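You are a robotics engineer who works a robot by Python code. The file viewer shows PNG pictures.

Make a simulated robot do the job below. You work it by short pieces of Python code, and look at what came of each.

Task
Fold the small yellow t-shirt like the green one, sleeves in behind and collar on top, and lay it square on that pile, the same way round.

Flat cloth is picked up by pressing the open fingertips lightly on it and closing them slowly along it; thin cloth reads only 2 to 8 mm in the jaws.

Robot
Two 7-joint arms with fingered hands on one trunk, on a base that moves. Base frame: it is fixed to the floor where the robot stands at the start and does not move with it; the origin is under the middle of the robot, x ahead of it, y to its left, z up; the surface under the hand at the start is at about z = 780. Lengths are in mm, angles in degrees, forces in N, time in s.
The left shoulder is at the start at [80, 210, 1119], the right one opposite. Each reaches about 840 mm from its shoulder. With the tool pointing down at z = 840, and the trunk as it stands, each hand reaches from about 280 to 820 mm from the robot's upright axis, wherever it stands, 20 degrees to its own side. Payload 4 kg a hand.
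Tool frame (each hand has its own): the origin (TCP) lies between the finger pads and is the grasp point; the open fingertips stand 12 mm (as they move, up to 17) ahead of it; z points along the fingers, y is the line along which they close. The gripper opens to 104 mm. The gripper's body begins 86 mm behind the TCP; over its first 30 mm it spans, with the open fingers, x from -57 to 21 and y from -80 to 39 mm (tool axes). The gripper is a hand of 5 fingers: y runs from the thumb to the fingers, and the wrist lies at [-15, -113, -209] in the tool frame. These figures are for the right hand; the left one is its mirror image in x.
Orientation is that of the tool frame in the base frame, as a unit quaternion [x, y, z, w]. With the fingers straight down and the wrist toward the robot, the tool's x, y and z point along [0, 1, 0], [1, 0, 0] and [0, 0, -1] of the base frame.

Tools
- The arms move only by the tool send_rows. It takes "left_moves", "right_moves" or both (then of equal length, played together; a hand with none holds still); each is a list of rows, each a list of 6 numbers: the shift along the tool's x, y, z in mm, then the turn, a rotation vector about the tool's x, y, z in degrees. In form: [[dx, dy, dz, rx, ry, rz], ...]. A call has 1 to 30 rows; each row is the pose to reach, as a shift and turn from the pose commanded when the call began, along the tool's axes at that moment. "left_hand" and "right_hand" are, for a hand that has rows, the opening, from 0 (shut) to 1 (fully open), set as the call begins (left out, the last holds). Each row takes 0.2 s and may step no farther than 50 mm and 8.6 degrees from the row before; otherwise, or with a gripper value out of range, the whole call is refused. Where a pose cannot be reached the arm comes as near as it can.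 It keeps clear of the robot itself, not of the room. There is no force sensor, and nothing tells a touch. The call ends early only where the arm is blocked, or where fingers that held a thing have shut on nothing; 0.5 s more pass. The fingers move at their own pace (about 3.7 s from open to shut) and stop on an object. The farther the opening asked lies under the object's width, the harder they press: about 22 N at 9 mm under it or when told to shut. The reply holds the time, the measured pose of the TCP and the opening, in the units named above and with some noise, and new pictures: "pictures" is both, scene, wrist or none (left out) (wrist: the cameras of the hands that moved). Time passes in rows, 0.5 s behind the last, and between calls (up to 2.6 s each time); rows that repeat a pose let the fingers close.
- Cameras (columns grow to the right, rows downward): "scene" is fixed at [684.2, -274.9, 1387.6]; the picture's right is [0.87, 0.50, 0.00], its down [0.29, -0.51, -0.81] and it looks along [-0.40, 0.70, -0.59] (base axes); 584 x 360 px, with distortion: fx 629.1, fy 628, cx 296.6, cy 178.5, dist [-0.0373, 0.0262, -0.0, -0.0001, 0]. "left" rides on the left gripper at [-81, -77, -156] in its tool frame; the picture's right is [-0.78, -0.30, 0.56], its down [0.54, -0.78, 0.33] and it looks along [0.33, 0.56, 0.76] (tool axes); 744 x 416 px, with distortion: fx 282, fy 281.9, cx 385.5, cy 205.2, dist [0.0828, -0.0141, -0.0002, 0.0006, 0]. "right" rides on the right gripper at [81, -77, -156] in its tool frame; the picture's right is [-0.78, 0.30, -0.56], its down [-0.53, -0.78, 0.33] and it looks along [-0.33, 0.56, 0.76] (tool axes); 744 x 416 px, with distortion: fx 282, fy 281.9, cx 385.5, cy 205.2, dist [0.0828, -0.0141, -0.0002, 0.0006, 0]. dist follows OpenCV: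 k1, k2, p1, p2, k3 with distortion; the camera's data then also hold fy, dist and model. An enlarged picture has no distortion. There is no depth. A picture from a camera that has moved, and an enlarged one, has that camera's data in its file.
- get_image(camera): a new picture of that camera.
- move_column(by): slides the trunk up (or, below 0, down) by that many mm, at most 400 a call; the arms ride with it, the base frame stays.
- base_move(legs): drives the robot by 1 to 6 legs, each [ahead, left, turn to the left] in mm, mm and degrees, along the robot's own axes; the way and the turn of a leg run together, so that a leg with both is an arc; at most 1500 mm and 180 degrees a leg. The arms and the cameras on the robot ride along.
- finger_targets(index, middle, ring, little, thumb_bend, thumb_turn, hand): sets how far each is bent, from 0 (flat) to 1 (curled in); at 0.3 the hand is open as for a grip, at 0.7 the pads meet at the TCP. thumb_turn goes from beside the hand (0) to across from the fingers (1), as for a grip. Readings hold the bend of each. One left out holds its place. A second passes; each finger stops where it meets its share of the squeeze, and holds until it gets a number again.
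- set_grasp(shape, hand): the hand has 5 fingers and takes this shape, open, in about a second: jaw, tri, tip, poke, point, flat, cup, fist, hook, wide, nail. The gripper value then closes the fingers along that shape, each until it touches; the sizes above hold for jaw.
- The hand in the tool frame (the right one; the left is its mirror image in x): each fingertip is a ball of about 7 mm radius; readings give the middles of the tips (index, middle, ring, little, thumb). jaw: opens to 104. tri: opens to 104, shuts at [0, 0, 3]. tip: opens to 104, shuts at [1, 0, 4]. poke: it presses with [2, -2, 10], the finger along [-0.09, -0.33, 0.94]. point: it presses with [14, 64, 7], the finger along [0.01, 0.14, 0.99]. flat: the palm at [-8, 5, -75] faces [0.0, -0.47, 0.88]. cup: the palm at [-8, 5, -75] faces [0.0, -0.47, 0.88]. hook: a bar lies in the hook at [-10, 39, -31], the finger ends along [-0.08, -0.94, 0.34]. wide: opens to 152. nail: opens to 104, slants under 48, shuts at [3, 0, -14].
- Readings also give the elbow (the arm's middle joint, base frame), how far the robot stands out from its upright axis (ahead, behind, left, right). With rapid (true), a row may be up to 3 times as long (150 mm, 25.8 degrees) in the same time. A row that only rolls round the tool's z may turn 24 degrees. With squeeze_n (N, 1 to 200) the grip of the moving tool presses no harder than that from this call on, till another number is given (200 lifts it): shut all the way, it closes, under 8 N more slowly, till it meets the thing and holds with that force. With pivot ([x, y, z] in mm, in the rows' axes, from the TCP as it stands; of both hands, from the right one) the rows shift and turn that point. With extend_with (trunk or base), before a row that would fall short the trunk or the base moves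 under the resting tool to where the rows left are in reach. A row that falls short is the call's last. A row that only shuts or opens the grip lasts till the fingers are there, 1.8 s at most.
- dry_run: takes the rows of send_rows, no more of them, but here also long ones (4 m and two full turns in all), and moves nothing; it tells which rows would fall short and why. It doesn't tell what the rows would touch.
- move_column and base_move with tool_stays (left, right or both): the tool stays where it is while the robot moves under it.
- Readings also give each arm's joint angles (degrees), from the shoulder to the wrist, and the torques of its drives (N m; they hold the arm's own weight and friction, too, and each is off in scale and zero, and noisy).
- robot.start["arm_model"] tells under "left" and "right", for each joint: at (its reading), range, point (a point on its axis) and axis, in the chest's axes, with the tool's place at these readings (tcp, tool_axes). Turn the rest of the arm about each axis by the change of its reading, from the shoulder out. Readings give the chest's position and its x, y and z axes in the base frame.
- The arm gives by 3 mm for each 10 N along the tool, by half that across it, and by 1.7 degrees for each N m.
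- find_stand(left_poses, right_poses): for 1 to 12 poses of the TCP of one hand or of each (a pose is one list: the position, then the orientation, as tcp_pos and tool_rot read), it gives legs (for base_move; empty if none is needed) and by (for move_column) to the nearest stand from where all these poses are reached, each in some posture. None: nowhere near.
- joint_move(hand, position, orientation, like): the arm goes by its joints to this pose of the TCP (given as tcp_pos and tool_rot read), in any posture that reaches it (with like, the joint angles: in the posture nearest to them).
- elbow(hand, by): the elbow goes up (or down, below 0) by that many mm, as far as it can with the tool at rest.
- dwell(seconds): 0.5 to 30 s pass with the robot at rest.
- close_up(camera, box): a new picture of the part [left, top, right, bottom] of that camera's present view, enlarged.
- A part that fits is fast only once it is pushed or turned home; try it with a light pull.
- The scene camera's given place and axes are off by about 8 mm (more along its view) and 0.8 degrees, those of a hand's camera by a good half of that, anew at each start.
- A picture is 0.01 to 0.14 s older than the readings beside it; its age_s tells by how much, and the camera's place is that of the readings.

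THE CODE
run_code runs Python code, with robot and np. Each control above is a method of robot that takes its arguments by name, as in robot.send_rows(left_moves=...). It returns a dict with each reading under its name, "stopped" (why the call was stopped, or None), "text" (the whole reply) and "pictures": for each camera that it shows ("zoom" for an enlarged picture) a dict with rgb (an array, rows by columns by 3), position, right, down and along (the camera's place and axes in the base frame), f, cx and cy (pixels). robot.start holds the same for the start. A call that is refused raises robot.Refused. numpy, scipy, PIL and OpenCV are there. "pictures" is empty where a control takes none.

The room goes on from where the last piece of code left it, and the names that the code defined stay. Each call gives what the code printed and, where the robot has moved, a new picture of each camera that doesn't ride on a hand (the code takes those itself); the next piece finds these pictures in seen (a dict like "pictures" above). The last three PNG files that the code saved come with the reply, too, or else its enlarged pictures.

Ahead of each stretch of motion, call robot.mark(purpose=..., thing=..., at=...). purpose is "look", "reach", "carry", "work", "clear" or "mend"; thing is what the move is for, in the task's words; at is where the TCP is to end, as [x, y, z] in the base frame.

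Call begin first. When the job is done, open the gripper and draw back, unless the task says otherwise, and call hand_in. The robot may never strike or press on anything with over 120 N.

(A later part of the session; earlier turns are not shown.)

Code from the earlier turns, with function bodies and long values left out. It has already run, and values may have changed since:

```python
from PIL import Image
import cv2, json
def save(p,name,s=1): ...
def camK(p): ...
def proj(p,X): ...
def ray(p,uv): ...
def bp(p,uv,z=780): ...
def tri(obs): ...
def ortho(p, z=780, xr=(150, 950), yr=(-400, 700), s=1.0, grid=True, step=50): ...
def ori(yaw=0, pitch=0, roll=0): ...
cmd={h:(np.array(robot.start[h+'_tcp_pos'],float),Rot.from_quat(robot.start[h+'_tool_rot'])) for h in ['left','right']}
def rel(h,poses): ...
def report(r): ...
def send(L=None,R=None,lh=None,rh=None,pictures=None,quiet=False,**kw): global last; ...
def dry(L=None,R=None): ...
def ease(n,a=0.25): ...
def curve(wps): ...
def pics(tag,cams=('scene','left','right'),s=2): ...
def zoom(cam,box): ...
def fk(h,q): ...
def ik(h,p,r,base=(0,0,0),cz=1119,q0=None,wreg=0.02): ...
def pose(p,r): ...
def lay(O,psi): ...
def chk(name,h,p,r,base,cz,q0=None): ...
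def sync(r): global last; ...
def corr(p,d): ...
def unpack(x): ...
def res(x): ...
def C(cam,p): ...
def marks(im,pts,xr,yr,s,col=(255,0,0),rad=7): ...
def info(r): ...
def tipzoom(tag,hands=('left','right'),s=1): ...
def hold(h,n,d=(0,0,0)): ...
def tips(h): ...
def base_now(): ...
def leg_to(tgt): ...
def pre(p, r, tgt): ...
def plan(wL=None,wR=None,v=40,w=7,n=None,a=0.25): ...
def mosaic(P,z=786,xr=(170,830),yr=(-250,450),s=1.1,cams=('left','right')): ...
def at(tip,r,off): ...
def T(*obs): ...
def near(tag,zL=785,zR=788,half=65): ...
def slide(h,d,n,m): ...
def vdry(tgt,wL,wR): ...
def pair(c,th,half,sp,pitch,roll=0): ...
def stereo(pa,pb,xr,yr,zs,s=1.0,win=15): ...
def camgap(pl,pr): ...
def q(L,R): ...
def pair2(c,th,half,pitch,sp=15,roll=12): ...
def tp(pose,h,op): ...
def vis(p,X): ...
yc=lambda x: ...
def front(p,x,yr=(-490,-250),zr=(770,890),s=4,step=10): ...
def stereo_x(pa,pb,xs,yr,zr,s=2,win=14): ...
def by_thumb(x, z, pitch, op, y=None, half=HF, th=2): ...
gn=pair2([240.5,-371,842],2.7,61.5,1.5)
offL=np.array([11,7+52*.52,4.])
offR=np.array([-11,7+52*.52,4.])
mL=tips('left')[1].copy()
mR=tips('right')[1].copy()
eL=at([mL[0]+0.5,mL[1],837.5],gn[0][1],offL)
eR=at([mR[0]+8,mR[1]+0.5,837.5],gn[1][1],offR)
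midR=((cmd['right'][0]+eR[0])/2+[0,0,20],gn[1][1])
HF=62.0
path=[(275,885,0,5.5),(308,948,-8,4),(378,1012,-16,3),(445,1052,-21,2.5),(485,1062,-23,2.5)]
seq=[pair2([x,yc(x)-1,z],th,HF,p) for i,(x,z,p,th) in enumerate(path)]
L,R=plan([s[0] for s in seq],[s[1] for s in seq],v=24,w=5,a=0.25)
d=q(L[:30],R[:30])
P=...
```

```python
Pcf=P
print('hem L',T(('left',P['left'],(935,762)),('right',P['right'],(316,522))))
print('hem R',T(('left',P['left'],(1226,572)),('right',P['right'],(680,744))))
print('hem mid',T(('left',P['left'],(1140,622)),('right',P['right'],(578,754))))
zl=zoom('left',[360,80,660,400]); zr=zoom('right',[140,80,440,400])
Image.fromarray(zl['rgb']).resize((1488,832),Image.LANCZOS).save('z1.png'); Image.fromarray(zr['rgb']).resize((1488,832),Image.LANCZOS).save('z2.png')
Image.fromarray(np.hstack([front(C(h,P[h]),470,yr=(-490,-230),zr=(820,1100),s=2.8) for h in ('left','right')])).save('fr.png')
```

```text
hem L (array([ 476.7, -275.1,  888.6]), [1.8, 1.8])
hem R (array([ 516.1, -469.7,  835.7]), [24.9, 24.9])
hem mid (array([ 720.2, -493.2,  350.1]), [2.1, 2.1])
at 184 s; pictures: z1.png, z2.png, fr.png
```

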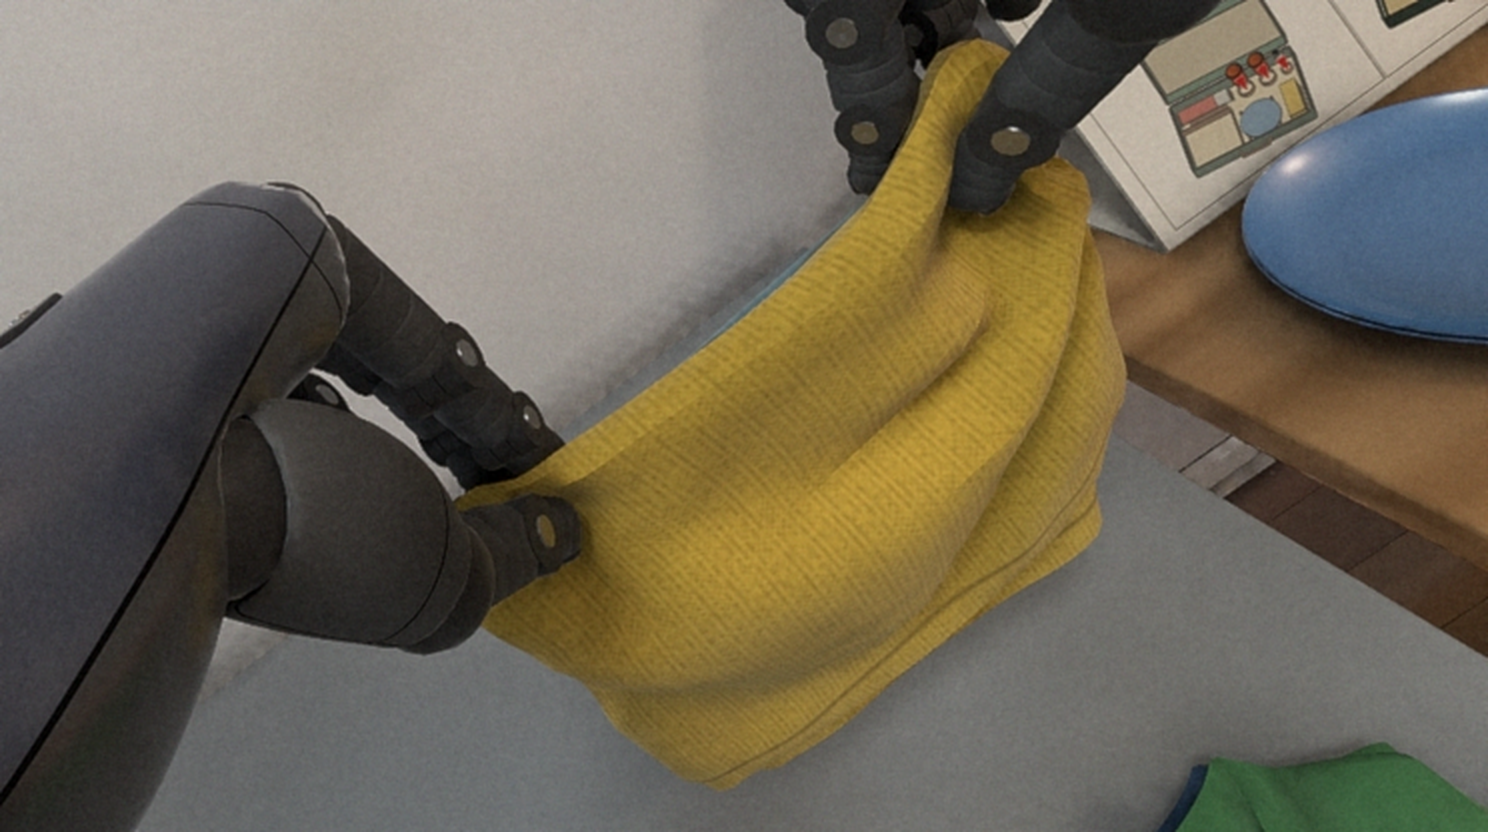

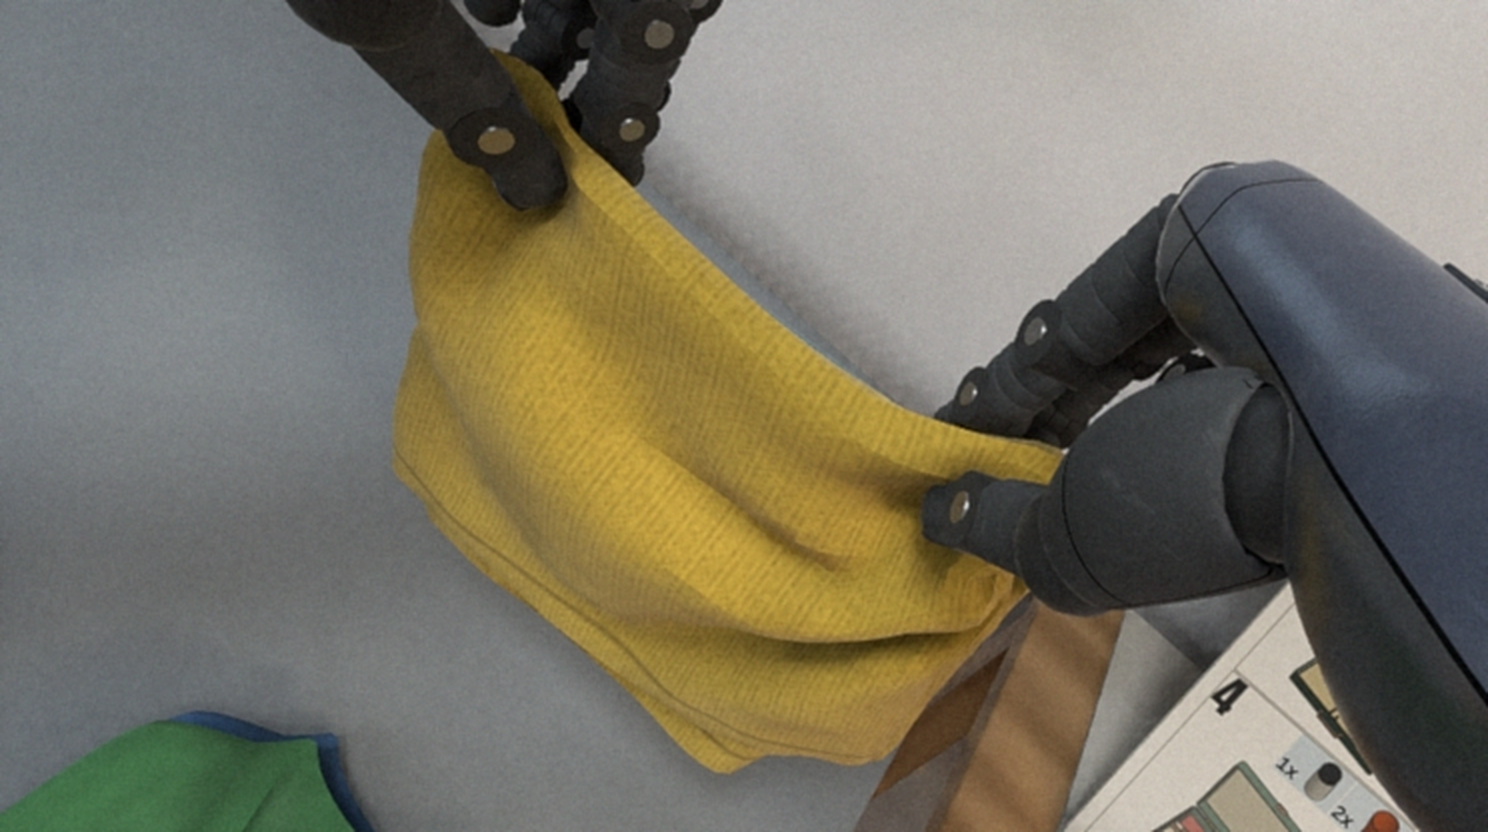

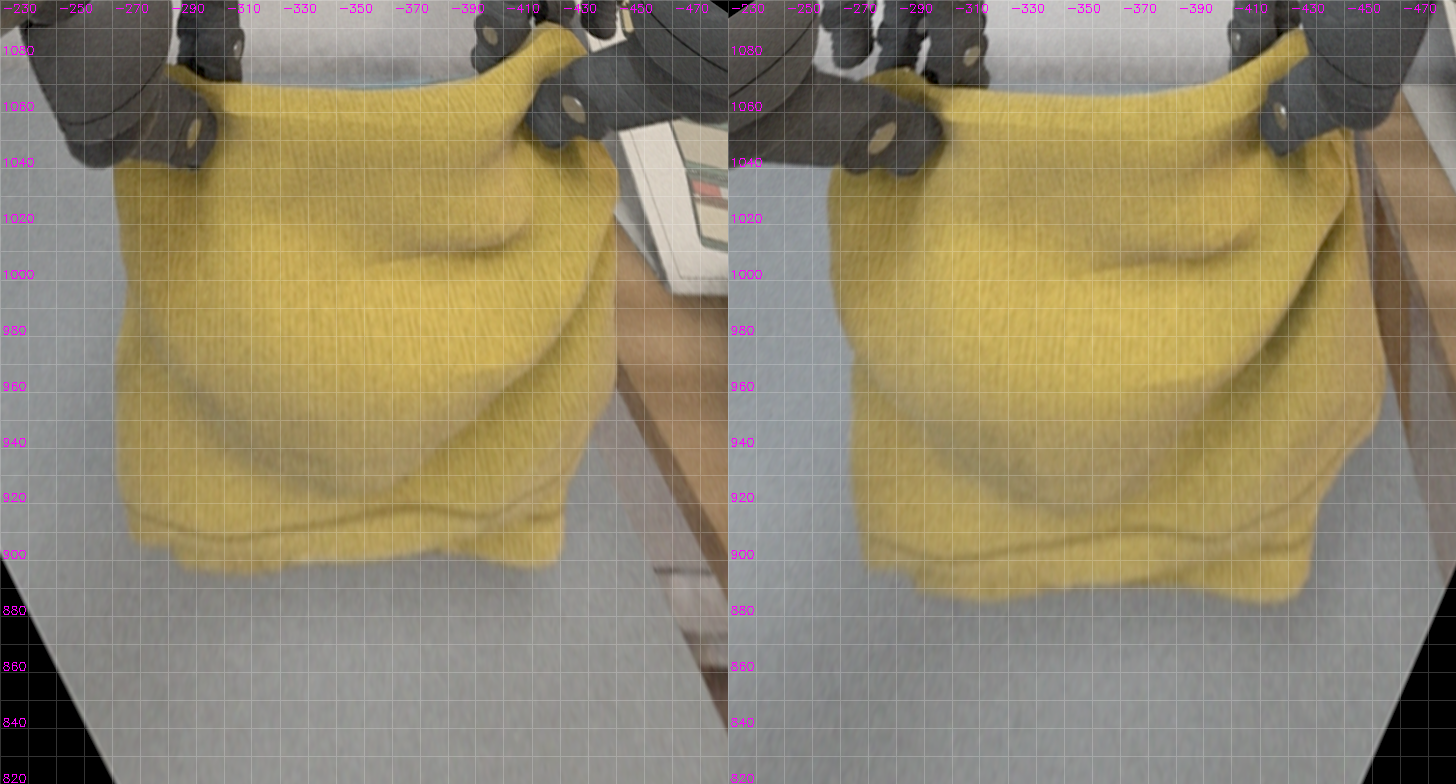

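```python
robot.mark(purpose='carry',thing='folded yellow t-shirt, onto the pile',at=[222,-370,849])
path=[(486,1020,-25),(458,988,-27),(390,974,-31),(322,952,-36),(278,924,-41),(243,886,-48),(222,849,-54)]
seq=[pair2([x,yc(x)+0.5,z],2.5,HF,p) for i,(x,z,p) in enumerate(path)]
L,R=plan([s[0] for s in seq],[s[1] for s in seq],v=17,w=4,a=0.18)
d=q(L[:30],R[:30]); print(len(L),d['text'].split('left fingertips')[0][:300])
if 'every row is in reach' in d['text'] and len(L)<=30:
    send(L,R)
    P=pics('fd',('left','right'))
    Image.fromarray(np.vstack([front(C(h,P[h]),214) for h in ('left','right')])).save('fr.png')
    print(tips('left').round(1),tips('right').round(1))
```

```text
27 every row is in reach

t=190.3 stopped=None
 left: pos [ 218.8 -308.6  848.5] err [-0.5 -0.2 -0.5] rerr [0.1 0.3 0. ] w 0.0 J [86.7, 33.1, -138.1, 115.5, -66.6, -39.2, 83.9] elb [-171.0, 17.0, 875.0]
 right: pos [ 224.  -433.5  848.7] err [-0.7 -1.2 -0.3] rerr [-0.1  0.1  0.2] w 0.0 J [101.6, 32.1, -141.0, 116.1, -66.6, -24.1, 81.6] elb [-198.0, -747.0, 873.0]
[[ 221.5 -316.2  847.3]
 [ 226.9 -300.3  849.2]
 [ 226.4 -281.3  850.7]
 [ 221.9 -265.   860.5]
 [ 213.4 -307.3  835.8]] [[ 227.3 -423.1  848.1]
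 [ 235.9 -440.7  850.4]
 [ 235.5 -458.2  852.4]
 [ 231.7 -475.4  860. ]
 [ 219.7 -435.3  836.2]]
at 190 s; pictures: scene, left_fd.png, right_fd.png, fr.png
```

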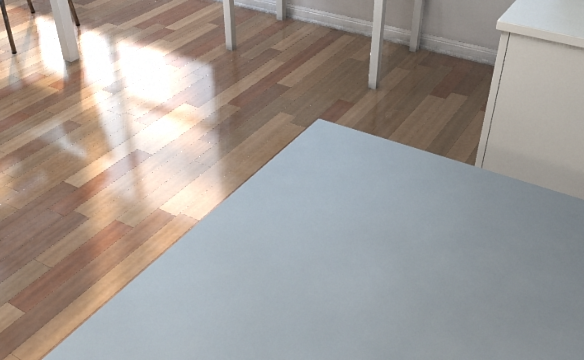

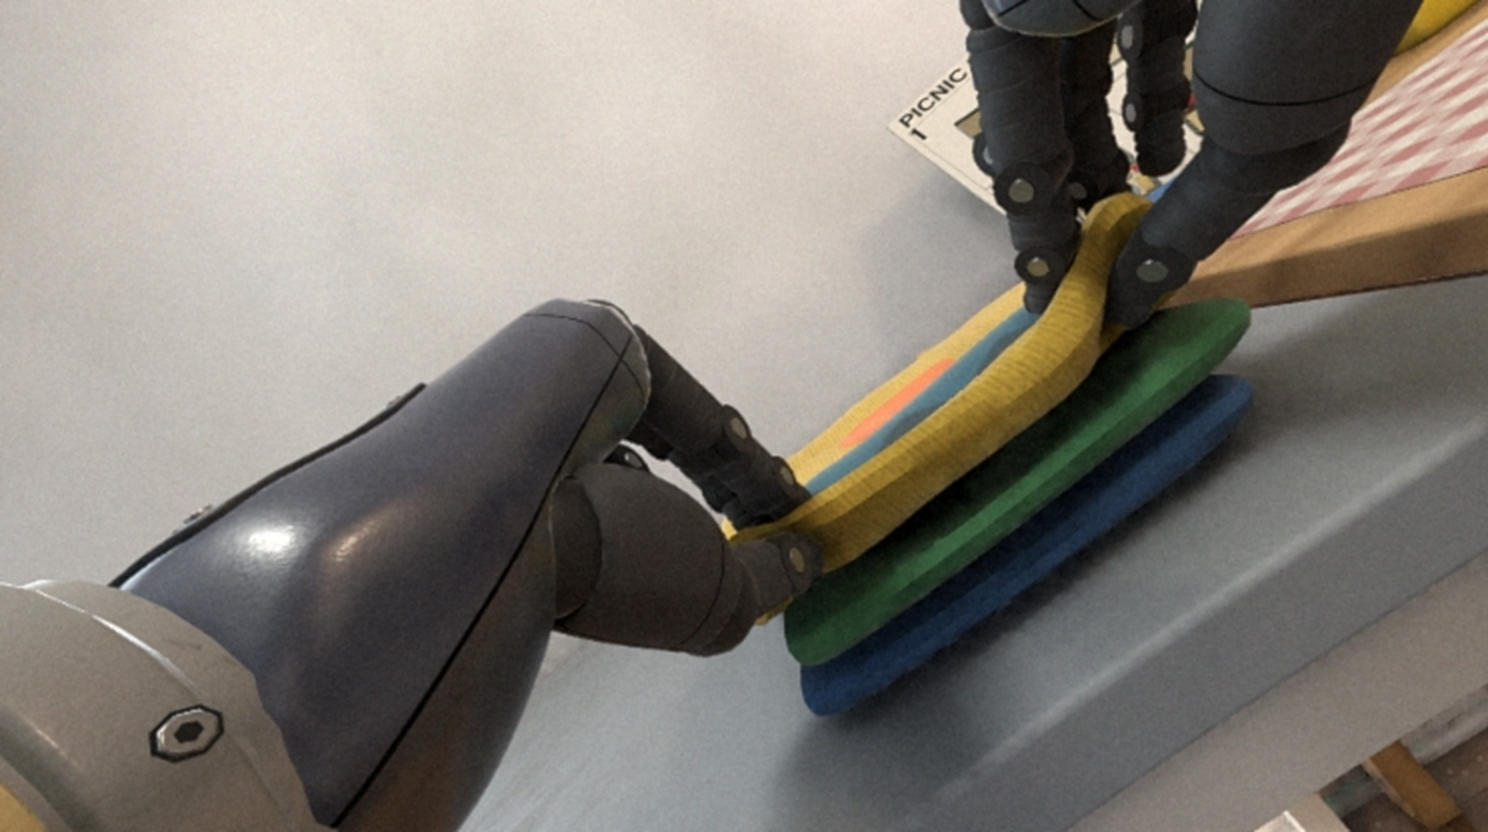

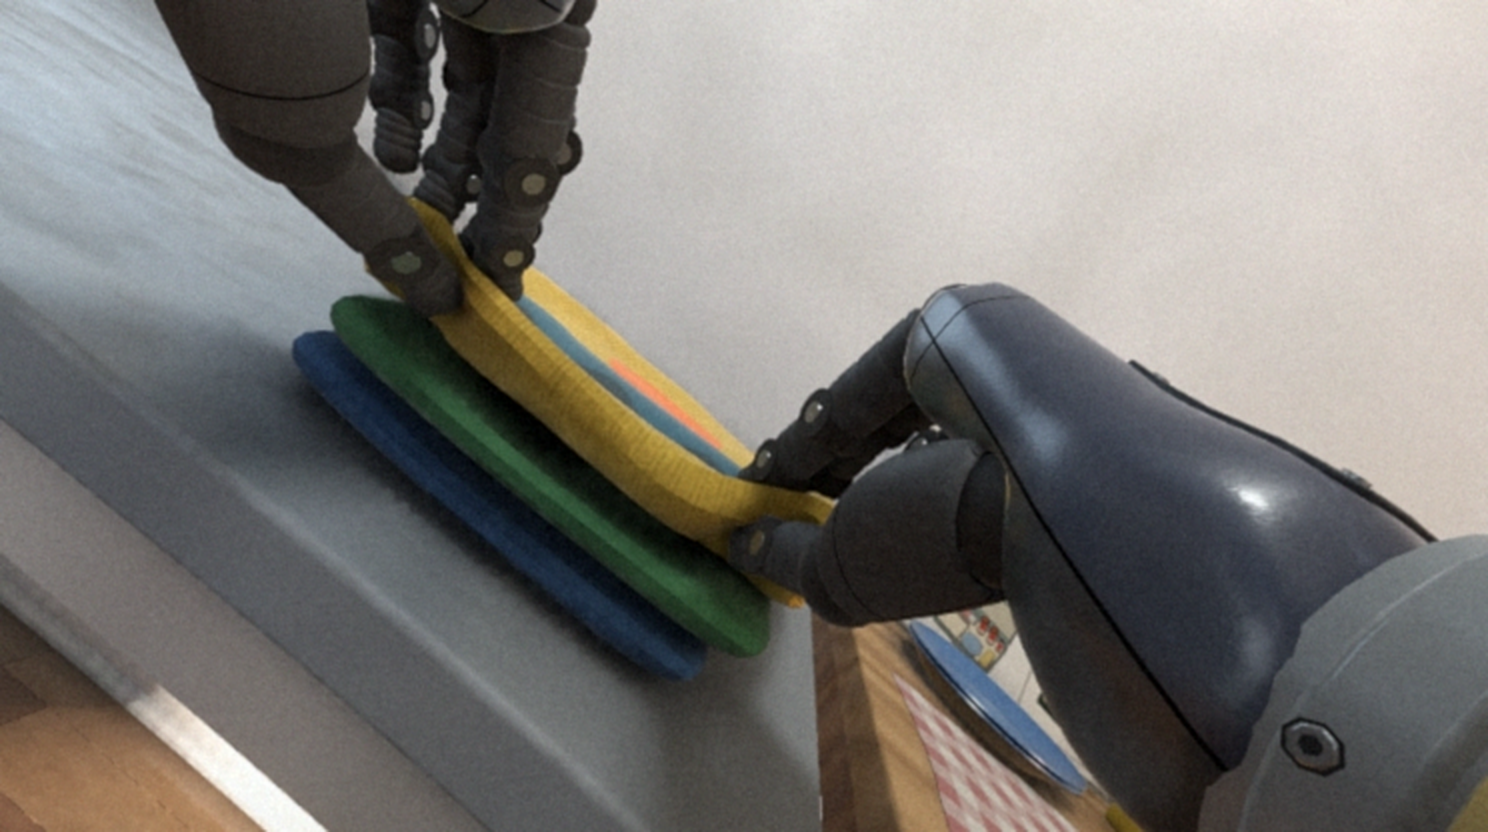

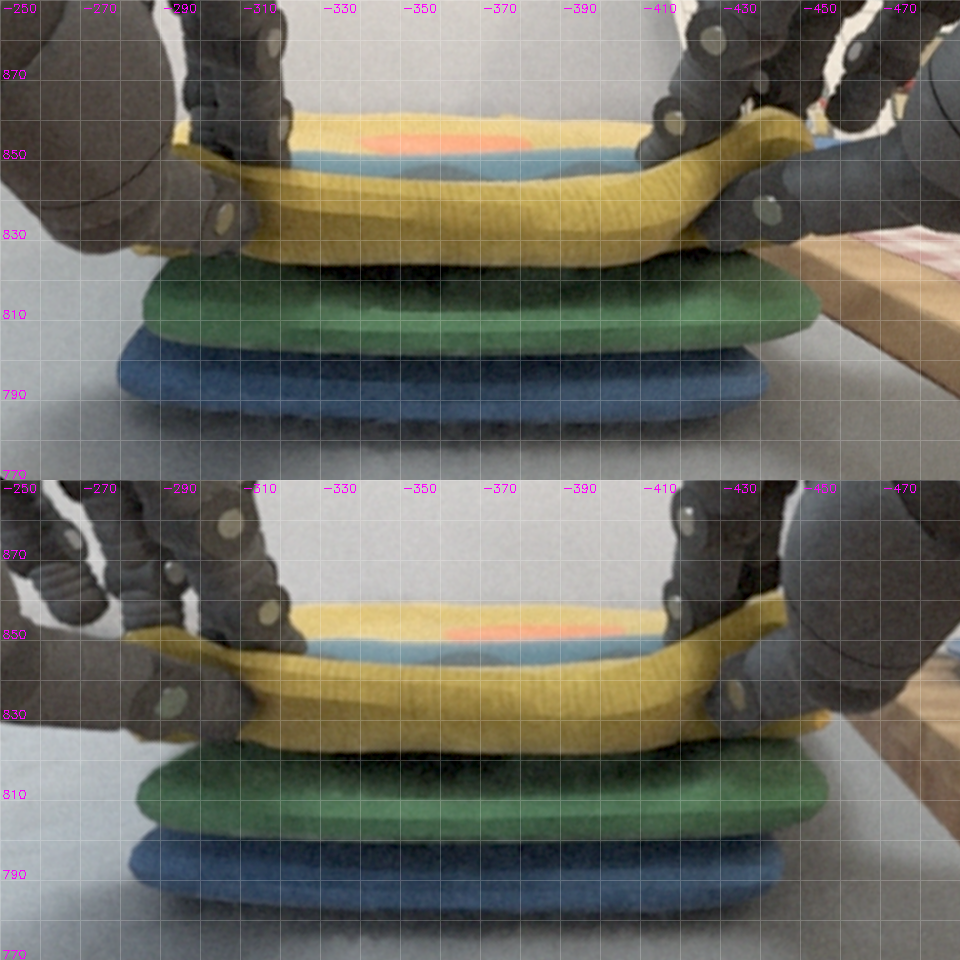

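```python
send(slide('left',[-5,0,0],2,2),slide('right',[-5,0,0],2,2),quiet=True)
robot.mark(purpose='clear',thing='folded yellow t-shirt',at=[255,-370,960])
rows=[(211,839,-54),(208,837,-54),(201,836,-54),(192,836,-53),(184,838,-51),(179,845,-47),(178,857,-41),(180,875,-34),(186,897,-27),(195,920,-20),(207,940,-13),(218,953,-7),(224,958,-4)]
seq=[by_thumb(x,z,p,min(0.5,(i+1.7)*0.2/3.7),y=-370.5,half=62+max(0,i-5)*2.5,th=2.5) for i,(x,z,p) in enumerate(rows)]
L=[s[0] for s in seq]; R=[s[1] for s in seq]
print([np.round((a[0]+b[0])/2).tolist() for a,b in seq])
d=q(L,R); print(len(L),d['text'].split('left fingertips')[0][:300])
if 'every row is in reach' in d['text']:
    send(L,R,0.5,0.5)
    P=pics('fe',('left','right'))
    Image.fromarray(mosaic(P,z=843,xr=(150,520),yr=(-560,-190),s=2)).save('mos.png')
```

```text
[[216.0, -370.0, 851.0], [215.0, -370.0, 851.0], [209.0, -370.0, 852.0], [202.0, -370.0, 854.0], [196.0, -370.0, 858.0], [195.0, -370.0, 866.0], [198.0, -370.0, 878.0], [204.0, -370.0, 895.0], [214.0, -370.0, 915.0], [225.0, -370.0, 934.0], [238.0, -370.0, 950.0], [250.0, -370.0, 960.0], [257.0, -370.0, 963.0]]
13 every row is in reach

t=194.4 stopped=None
 left: pos [ 252.9 -291.4  963. ] err [-0.3 -0.3 -0.2] rerr [-0.1  0.  -0.1] w 51.6 J [33.6, 62.3, -57.4, 110.8, 47.5, -91.0, 43.6] elb [41.0, 3.0, 970.0]
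 right: pos [ 259.6 -451.6  963.6] err [-0.6 -1.7  0.4] rerr [-0.   0.3  0.2] w 51.6 J [46.0, 78.5, -72.1, 109.8, 63.3, -74.2, 47.1] elb [40.0, -799.0, 1053.0]
at 194 s; pictures: scene, left_fe.png, right_fe.png, mos.png
```

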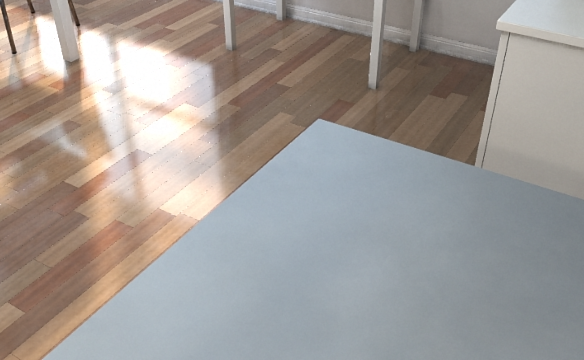

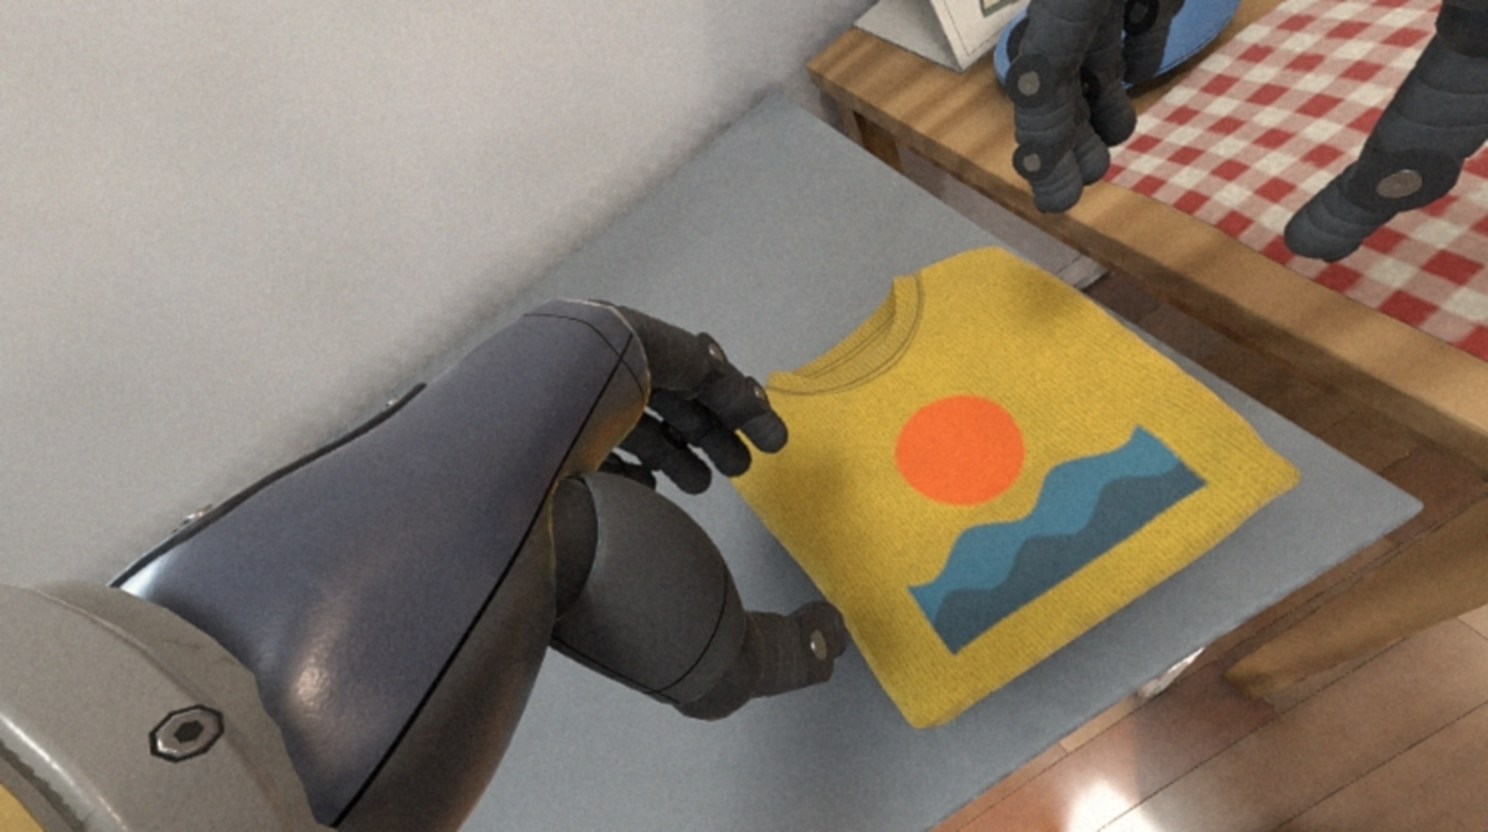

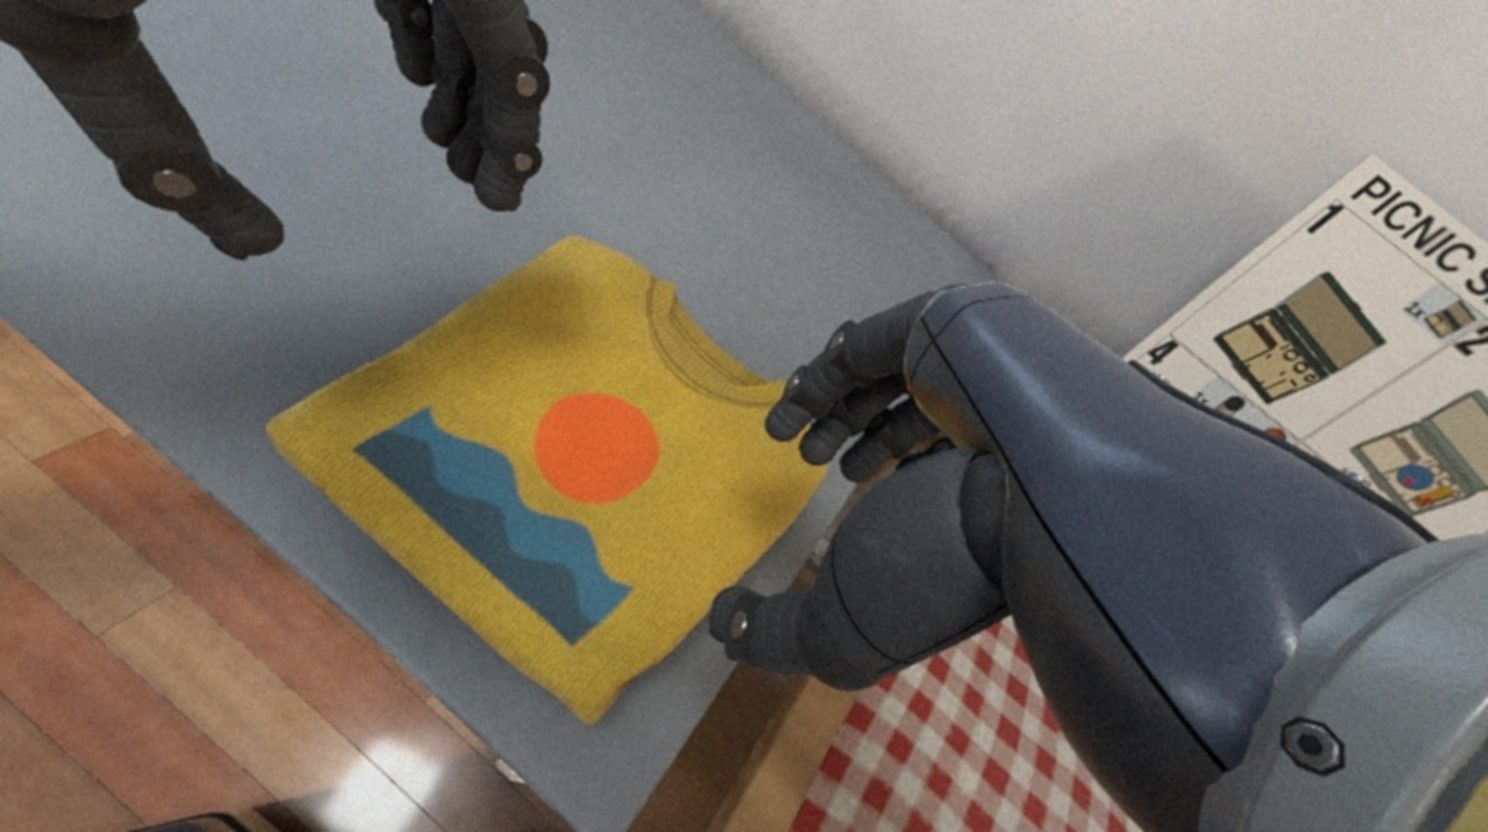

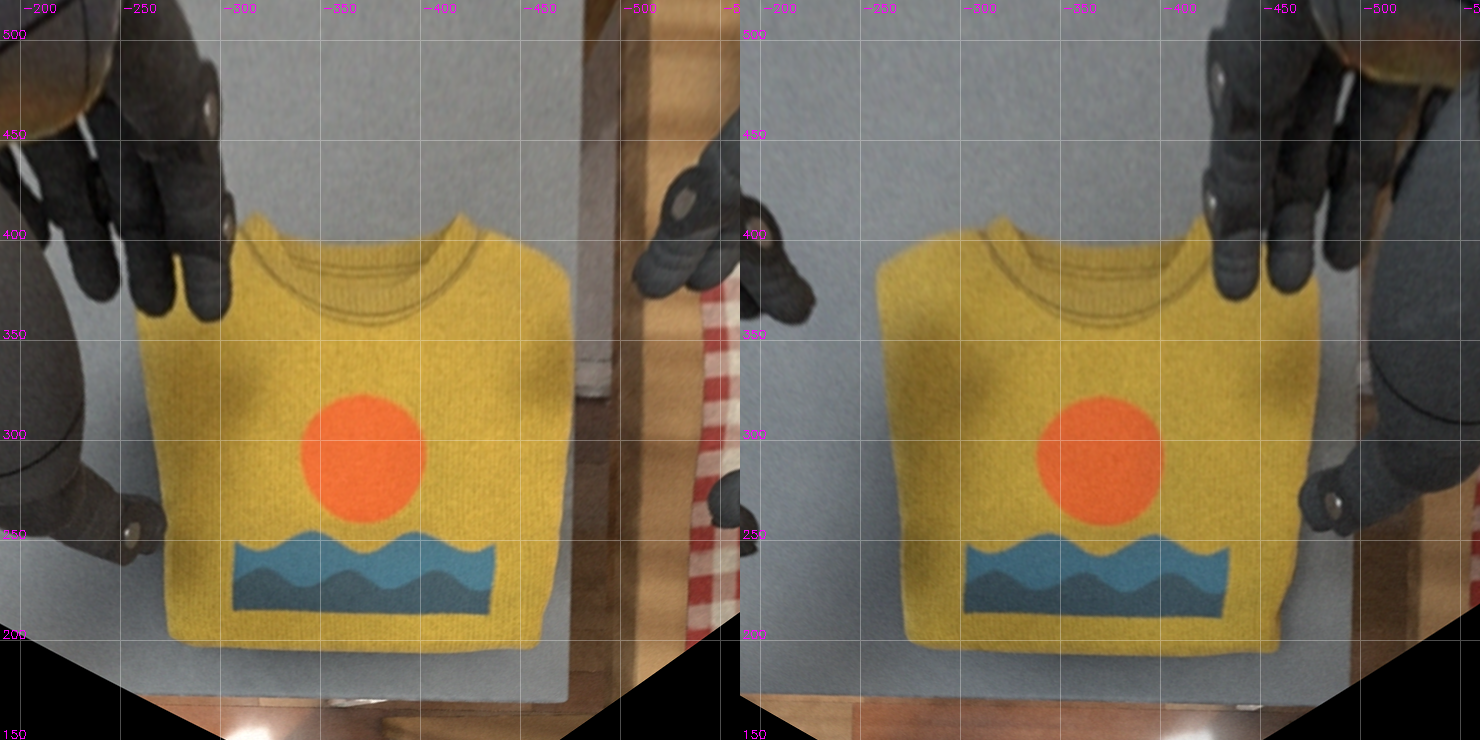

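```python
Pef=P
pts={'print BL':((956,655),(353,449)),'print BR':((1205,482),(575,645)),'near L':((918,727),(267,428)),'near R':((1299,480),(594,722)),'collar L':((772,373),(672,285))}
for k,(a,b) in pts.items(): print(k,T(('left',P['left'],a),('right',P['right'],b)))
zl=zoom('left',[350,110,670,380]); zr=zoom('right',[110,105,440,375])
Image.fromarray(zl['rgb']).resize((1488,832),Image.LANCZOS).save('z1.png'); Image.fromarray(zr['rgb']).resize((1488,832),Image.LANCZOS).save('z2.png')
Zh,Sc=stereo(C('left',zl),C('right',zr),(180,440),(-490,-250),np.arange(815,870,1.0),s=2,win=24)
for x in range(405,195,-15):
    print(x,[f"{Zh[int((440-x)*2),int((-250-y)*2)]:.0f}({Sc[int((440-x)*2),int((-250-y)*2)]:.1f})" for y in range(-270,-480,-20)])
ims=[]
for h,z in (('left',zl),('right',zr)):
    a=ortho(C(h,z),836,(170,460),(-500,-240),2.9,step=10)
    G=np.array([(401,-278),(426,-314),(428,-416),(402,-452),(215,-457),(214,-287)],float)
    cv2.polylines(a,[np.c_[(-240-G[:,1])*2.9,(460-G[:,0])*2.9].astype(np.int32)],True,(0,160,0),1); ims.append(a)
Image.fromarray(np.hstack(ims)).save('mos.png')
```

```text
print BL (array([ 211.5, -307.7,  855.7]), [0.2, 0.2])
print BR (array([ 211.7, -431.4,  849.2]), [0.6, 0.6])
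near L (array([ 200.2, -276.6,  845.7]), [0.8, 0.8])
near R (array([ 197. , -459.3,  836.8]), [0.0, 0.0])
collar L (array([ 418. , -318.7,  835.5]), [1.0, 1.0])
405 ['834(0.2)', '851(0.1)', '842(0.2)', '841(0.5)', '836(0.6)', '827(0.6)', '818(0.6)', '840(0.5)', '839(0.4)', '853(0.1)', '837(0.1)']
390 ['838(0.1)', '868(0.1)', '845(0.2)', '842(0.6)', '838(0.8)', '844(0.7)', '833(0.3)', '840(0.6)', '827(0.1)', '853(0.1)', '854(0.1)']
375 ['821(0.1)', '869(0.1)', '827(0.2)', '846(0.8)', '845(0.5)', '860(0.6)', '836(0.6)', '841(0.8)', '865(0.2)', '846(0.2)', '822(0.3)']
360 ['822(0.3)', '820(0.2)', '820(0.3)', '847(0.7)', '852(0.8)', '854(0.7)', '840(0.8)', '845(0.5)', '825(0.3)', '817(0.4)', '816(0.4)']
345 ['815(0.2)', '850(0.3)', '848(0.5)', '849(0.6)', '849(0.6)', '862(0.7)', '846(0.6)', '846(0.6)', '846(0.6)', '845(0.6)', '837(0.3)']
330 ['851(0.2)', '851(0.4)', '850(0.4)', '848(0.6)', '847(0.4)', '844(0.5)', '844(0.4)', '846(0.5)', '847(0.5)', '846(0.5)', '839(0.5)']
315 ['853(0.3)', '852(0.5)', '851(0.4)', '847(0.4)', '844(0.5)', '855(0.4)', '843(0.6)', '847(0.5)', '847(0.6)', '846(0.6)', '841(0.7)']
300 ['847(0.5)', '854(0.4)', '851(0.4)', '848(0.5)', '845(0.3)', '835(0.2)', '848(0.2)', '847(0.4)', '848(0.5)', '846(0.5)', '845(0.6)']
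285 ['847(0.8)', '855(0.4)', '849(0.5)', '848(0.5)', '847(0.2)', '822(0.1)', '841(0.2)', '847(0.5)', '848(0.4)', '847(0.5)', '850(0.6)']
270 ['847(0.7)', '831(0.4)', '850(0.4)', '846(0.4)', '845(0.5)', '851(0.2)', '840(0.5)', '845(0.3)', '847(0.5)', '827(0.4)', '858(0.3)']
255 ['849(0.6)', '853(0.4)', '851(0.5)', '843(0.6)', '851(0.6)', '845(0.2)', '836(0.7)', '852(0.4)', '848(0.4)', '829(0.3)', '857(0.5)']
240 ['848(0.6)', '852(0.5)', '853(0.7)', '848(0.6)', '852(0.5)', '852(0.4)', '840(0.6)', '855(0.8)', '849(0.6)', '852(0.3)', '860(0.7)']
225 ['847(0.9)', '852(0.4)', '852(0.8)', '856(0.7)', '842(0.7)', '851(0.7)', '840(0.7)', '854(0.7)', '849(0.8)', '866(0.2)', '865(0.4)']
210 ['846(0.8)', '834(0.2)', '854(0.6)', '869(0.5)', '869(0.7)', '869(0.5)', '869(0.4)', '820(0.4)', '852(0.5)', '851(0.3)', '821(0.1)']
at 194 s; pictures: z1.png, z2.png, mos.png
```

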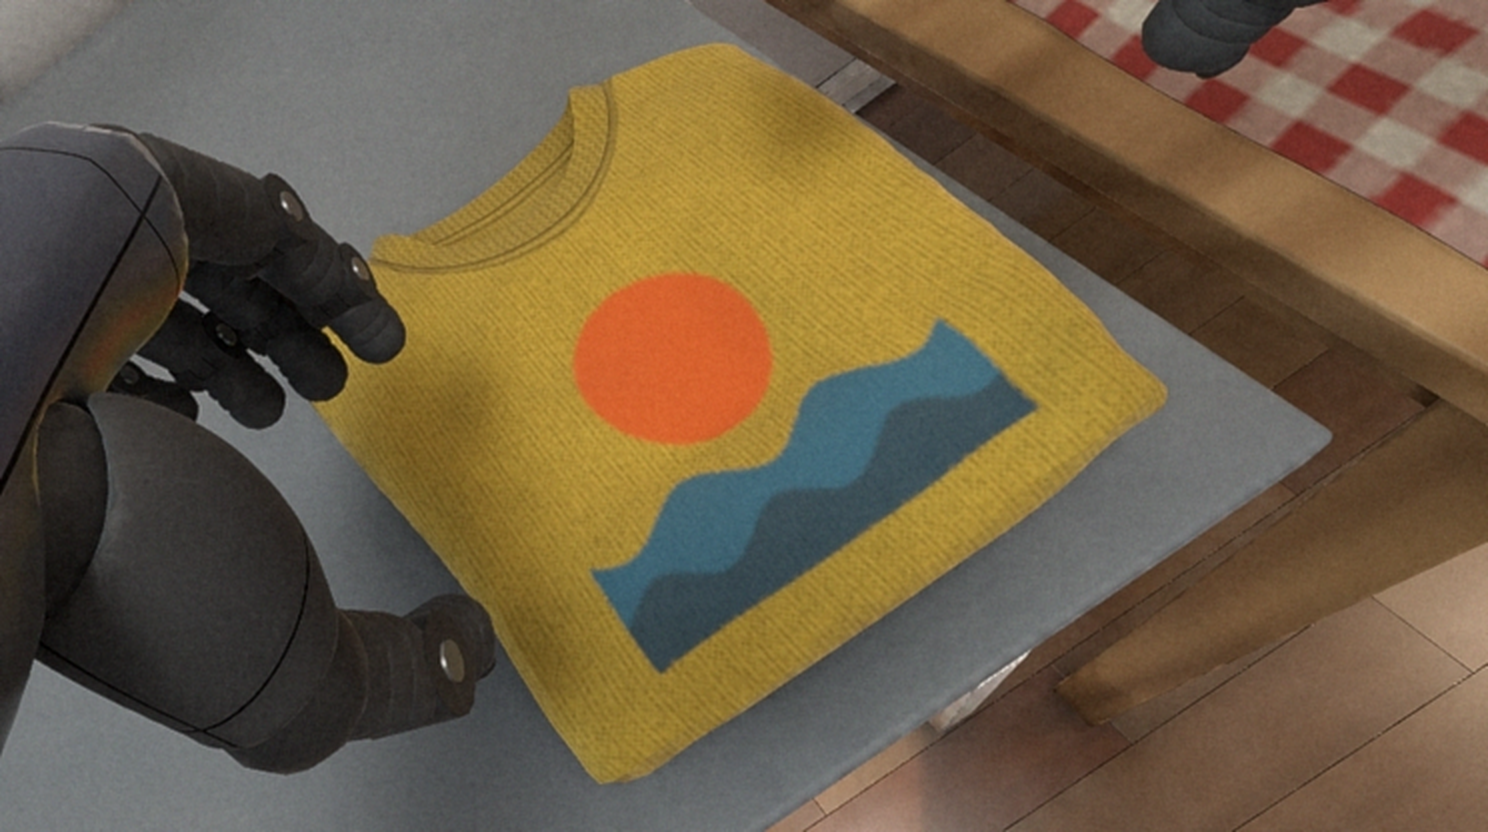

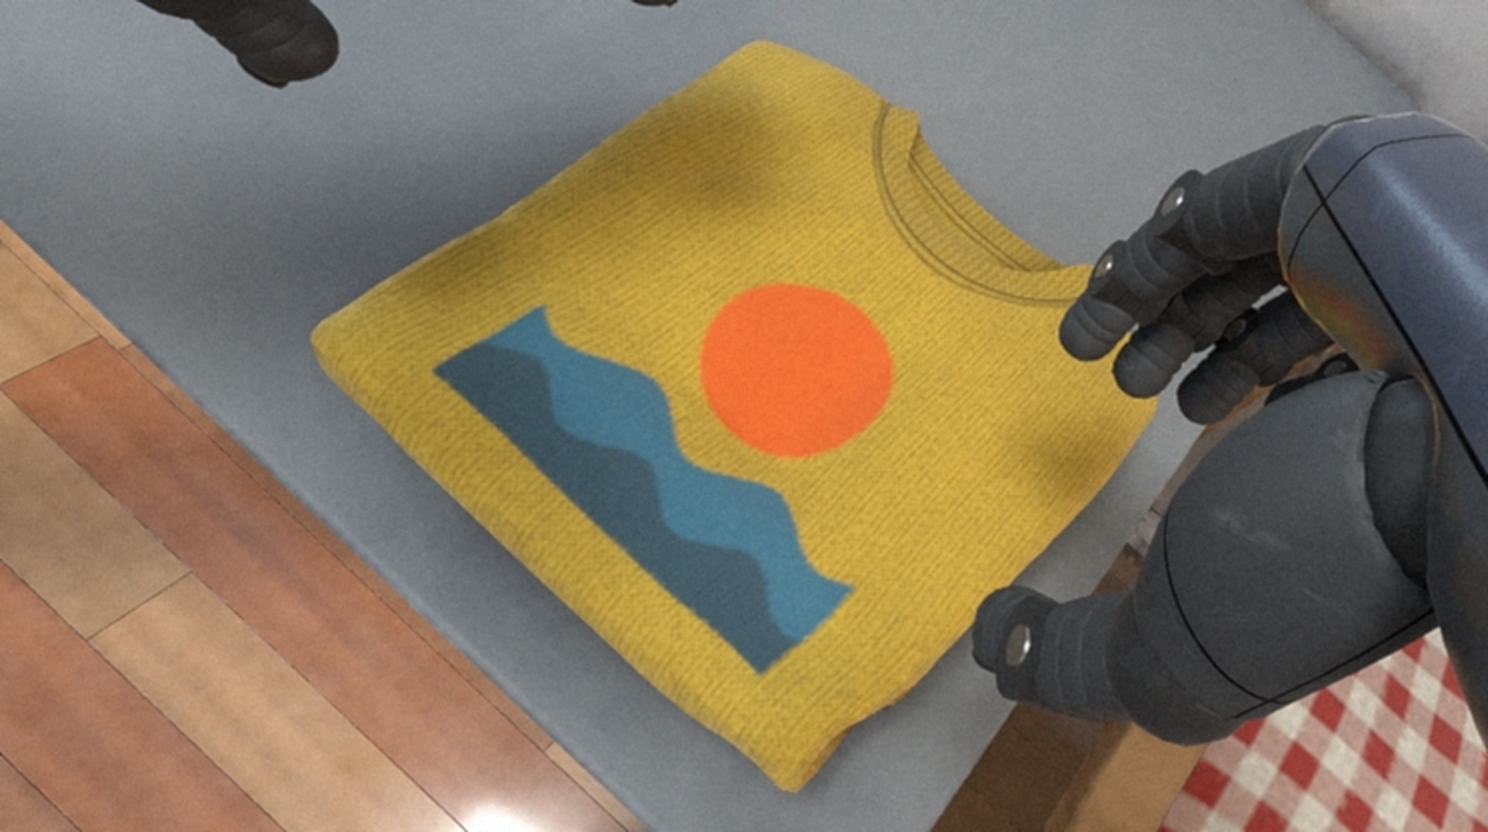

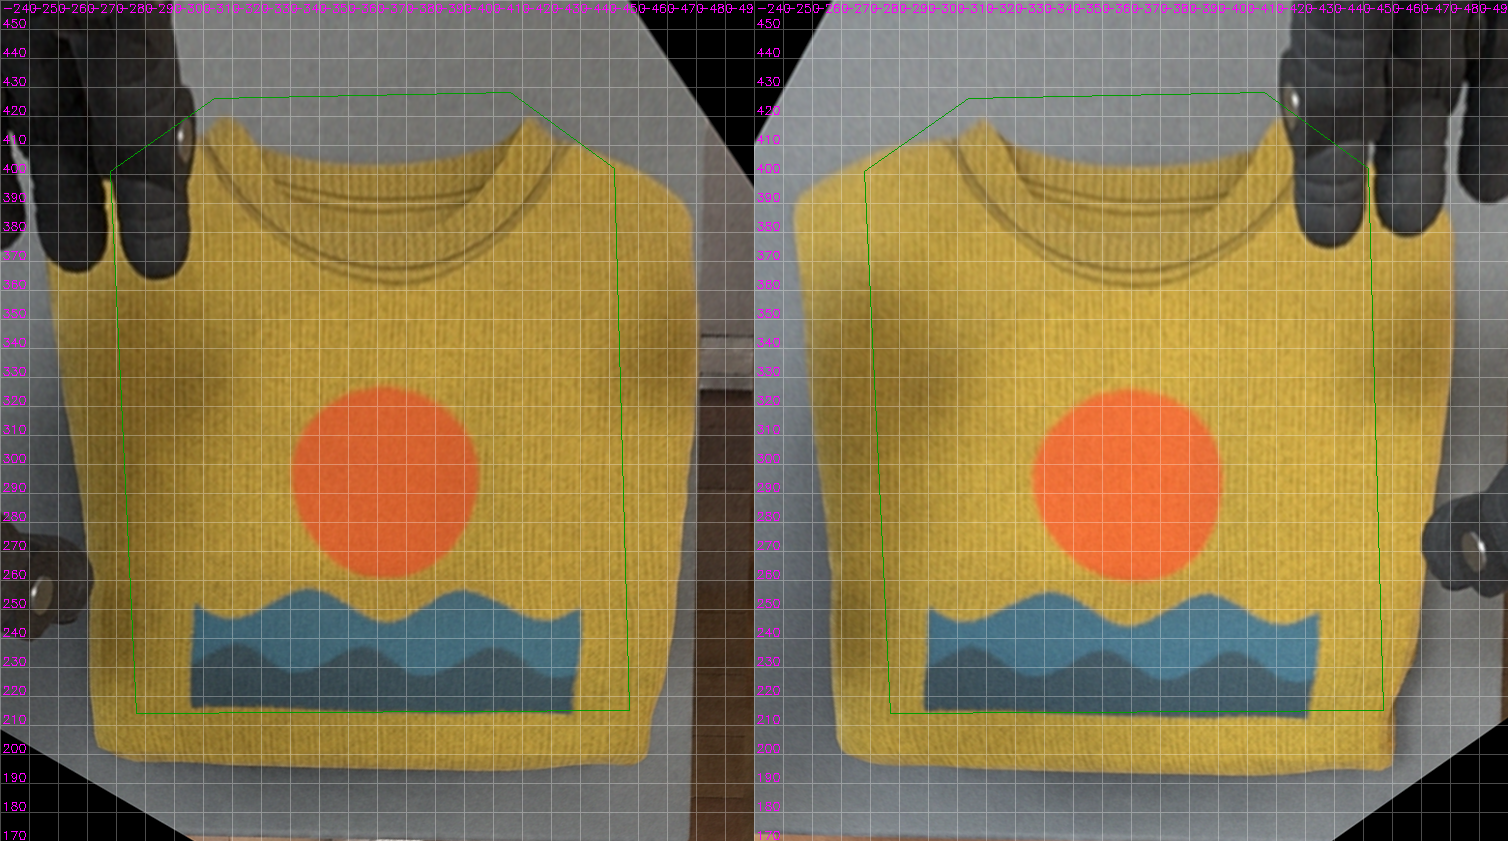

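```python
def side_seq(h,x,yF,op):
    sg=1 if h=='left' else -1      # outward direction in y
    yaw=-90*sg+(0)
    y0=yF+sg*(7+52*op)
    return [([x,y0+sg*4,900],ori(yaw,0)),([x,y0,845],ori(yaw,3)),([x,yF+sg*7,845],ori(yaw,3)),([x,yF-sg*15,866],ori(yaw,-25)),([x,yF-sg*25,868],ori(yaw,-45)),([x,yF+sg*14,864],ori(yaw,-54)),([x,yF+sg*55,868],ori(yaw,-50))]
WL=[(np.array(p,float),r) for p,r in side_seq('left',355,-318,.55)]; WR=[(np.array(p,float),r) for p,r in side_seq('right',355,-420,.55)]
d=q(WL,None); print('L',d['text'].split('left fingertips')[0][:500])
d=q(None,WR); print('R',d['text'].split('left fingertips')[0][:500])
for stx in (-150,-80):
    print(stx); vdry((stx,-368,0),WL,WR)
print(robot.start['arm_model']['left'])
```

```text
L every row is in reach

R every row is in reach
right fingertips at the last pose, as now bent (base frame): [[349.0, -452.0, 891.0], [366.0, -452.0, 891.0], [382.0, -454.0, 894.0], [398.0, -463.0, 904.0], [355.0, -496.0, 840.0]]
-150
every row is in reach

-80
every row is in reach

{'at': [96.6, 85.94, -40.77, 97.09, 92.31, -102.12, -0.59], 'range': [[-107.0, 107.0], [-66.0, 124.0], [-147.0, 147.0], [2.0, 147.0], [-164.0, 164.0], [-115.0, 115.0], [-172.0, 172.0]], 'point': [[77.3, 207.9, 70.6], [77.4, 208.1, 0.6], [67.1, 297.3, -5.6], [30.3, 502.8, -35.3], [93.4, 483.2, 37.2], [226.0, 484.0, 192.2], [268.4, 484.0, 136.5]], 'axis': [[-0.0023, -0.0017, 1.0], [0.9934, 0.1149, 0.0025], [0.1145, -0.991, 0.0693], [0.7591, 0.0422, -0.6496], [-0.65, -0.0037, -0.7599], [0.0039, -1.0, 0.0016], [-0.6065, -0.0011, 0.7951]], 'slides': [False, False, False, False, False, False, False], 'tcp': [340.6, 469.5, -16.5], 'tool_axes': [[0.0042, 1.0, 0.0046], [1.0, -0.0042, 0.0058], [0.0058, 0.0046, -1.0]]}
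at 194 s; pictures: scene
```

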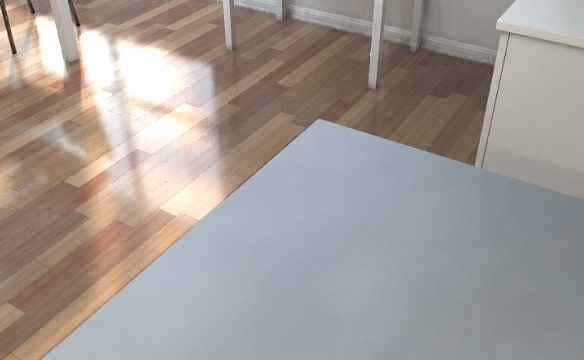

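```python
robot.mark(purpose='mend',thing='yellow t-shirt: tuck the shoulders in',at=[355,-278,895])
hL=(np.array([355,-272,895.]),ori(-90,-5)); hR=(np.array([355,-468,895.]),ori(90,-5))
L,R=plan([hL],[hR],v=35,w=8)
d=q(L,R); print(len(L),d['text'].split('left fingertips')[0][:300])
if 'every row is in reach' in d['text']:
    send(L,R,0.58,0.58)
    P=pics('g0',('left','right'))
    Image.fromarray(mosaic(P,z=840,xr=(150,520),yr=(-560,-190),s=2)).save('mos.png')
```

```text
12 every row is in reach

t=197.2 stopped=None
 left: pos [ 355.1 -272.3  895.2] err [ 0.1 -0.3  0.2] rerr [ 0.1  0.1 -0.1] w 58.4 J [19.7, 72.1, -52.2, 48.4, 90.5, -89.3, -69.1] elb [94.0, -44.0, 1014.0]
 right: pos [ 354.5 -469.8  895. ] err [-0.5 -1.8  0. ] rerr [ 0.4 -0.1  0.1] w 59.4 J [27.6, 75.9, -66.2, 52.5, 103.4, -83.0, -68.4] elb [97.0, -724.0, 1038.0]
at 197 s; pictures: scene, left_g0.png, right_g0.png, mos.png
```

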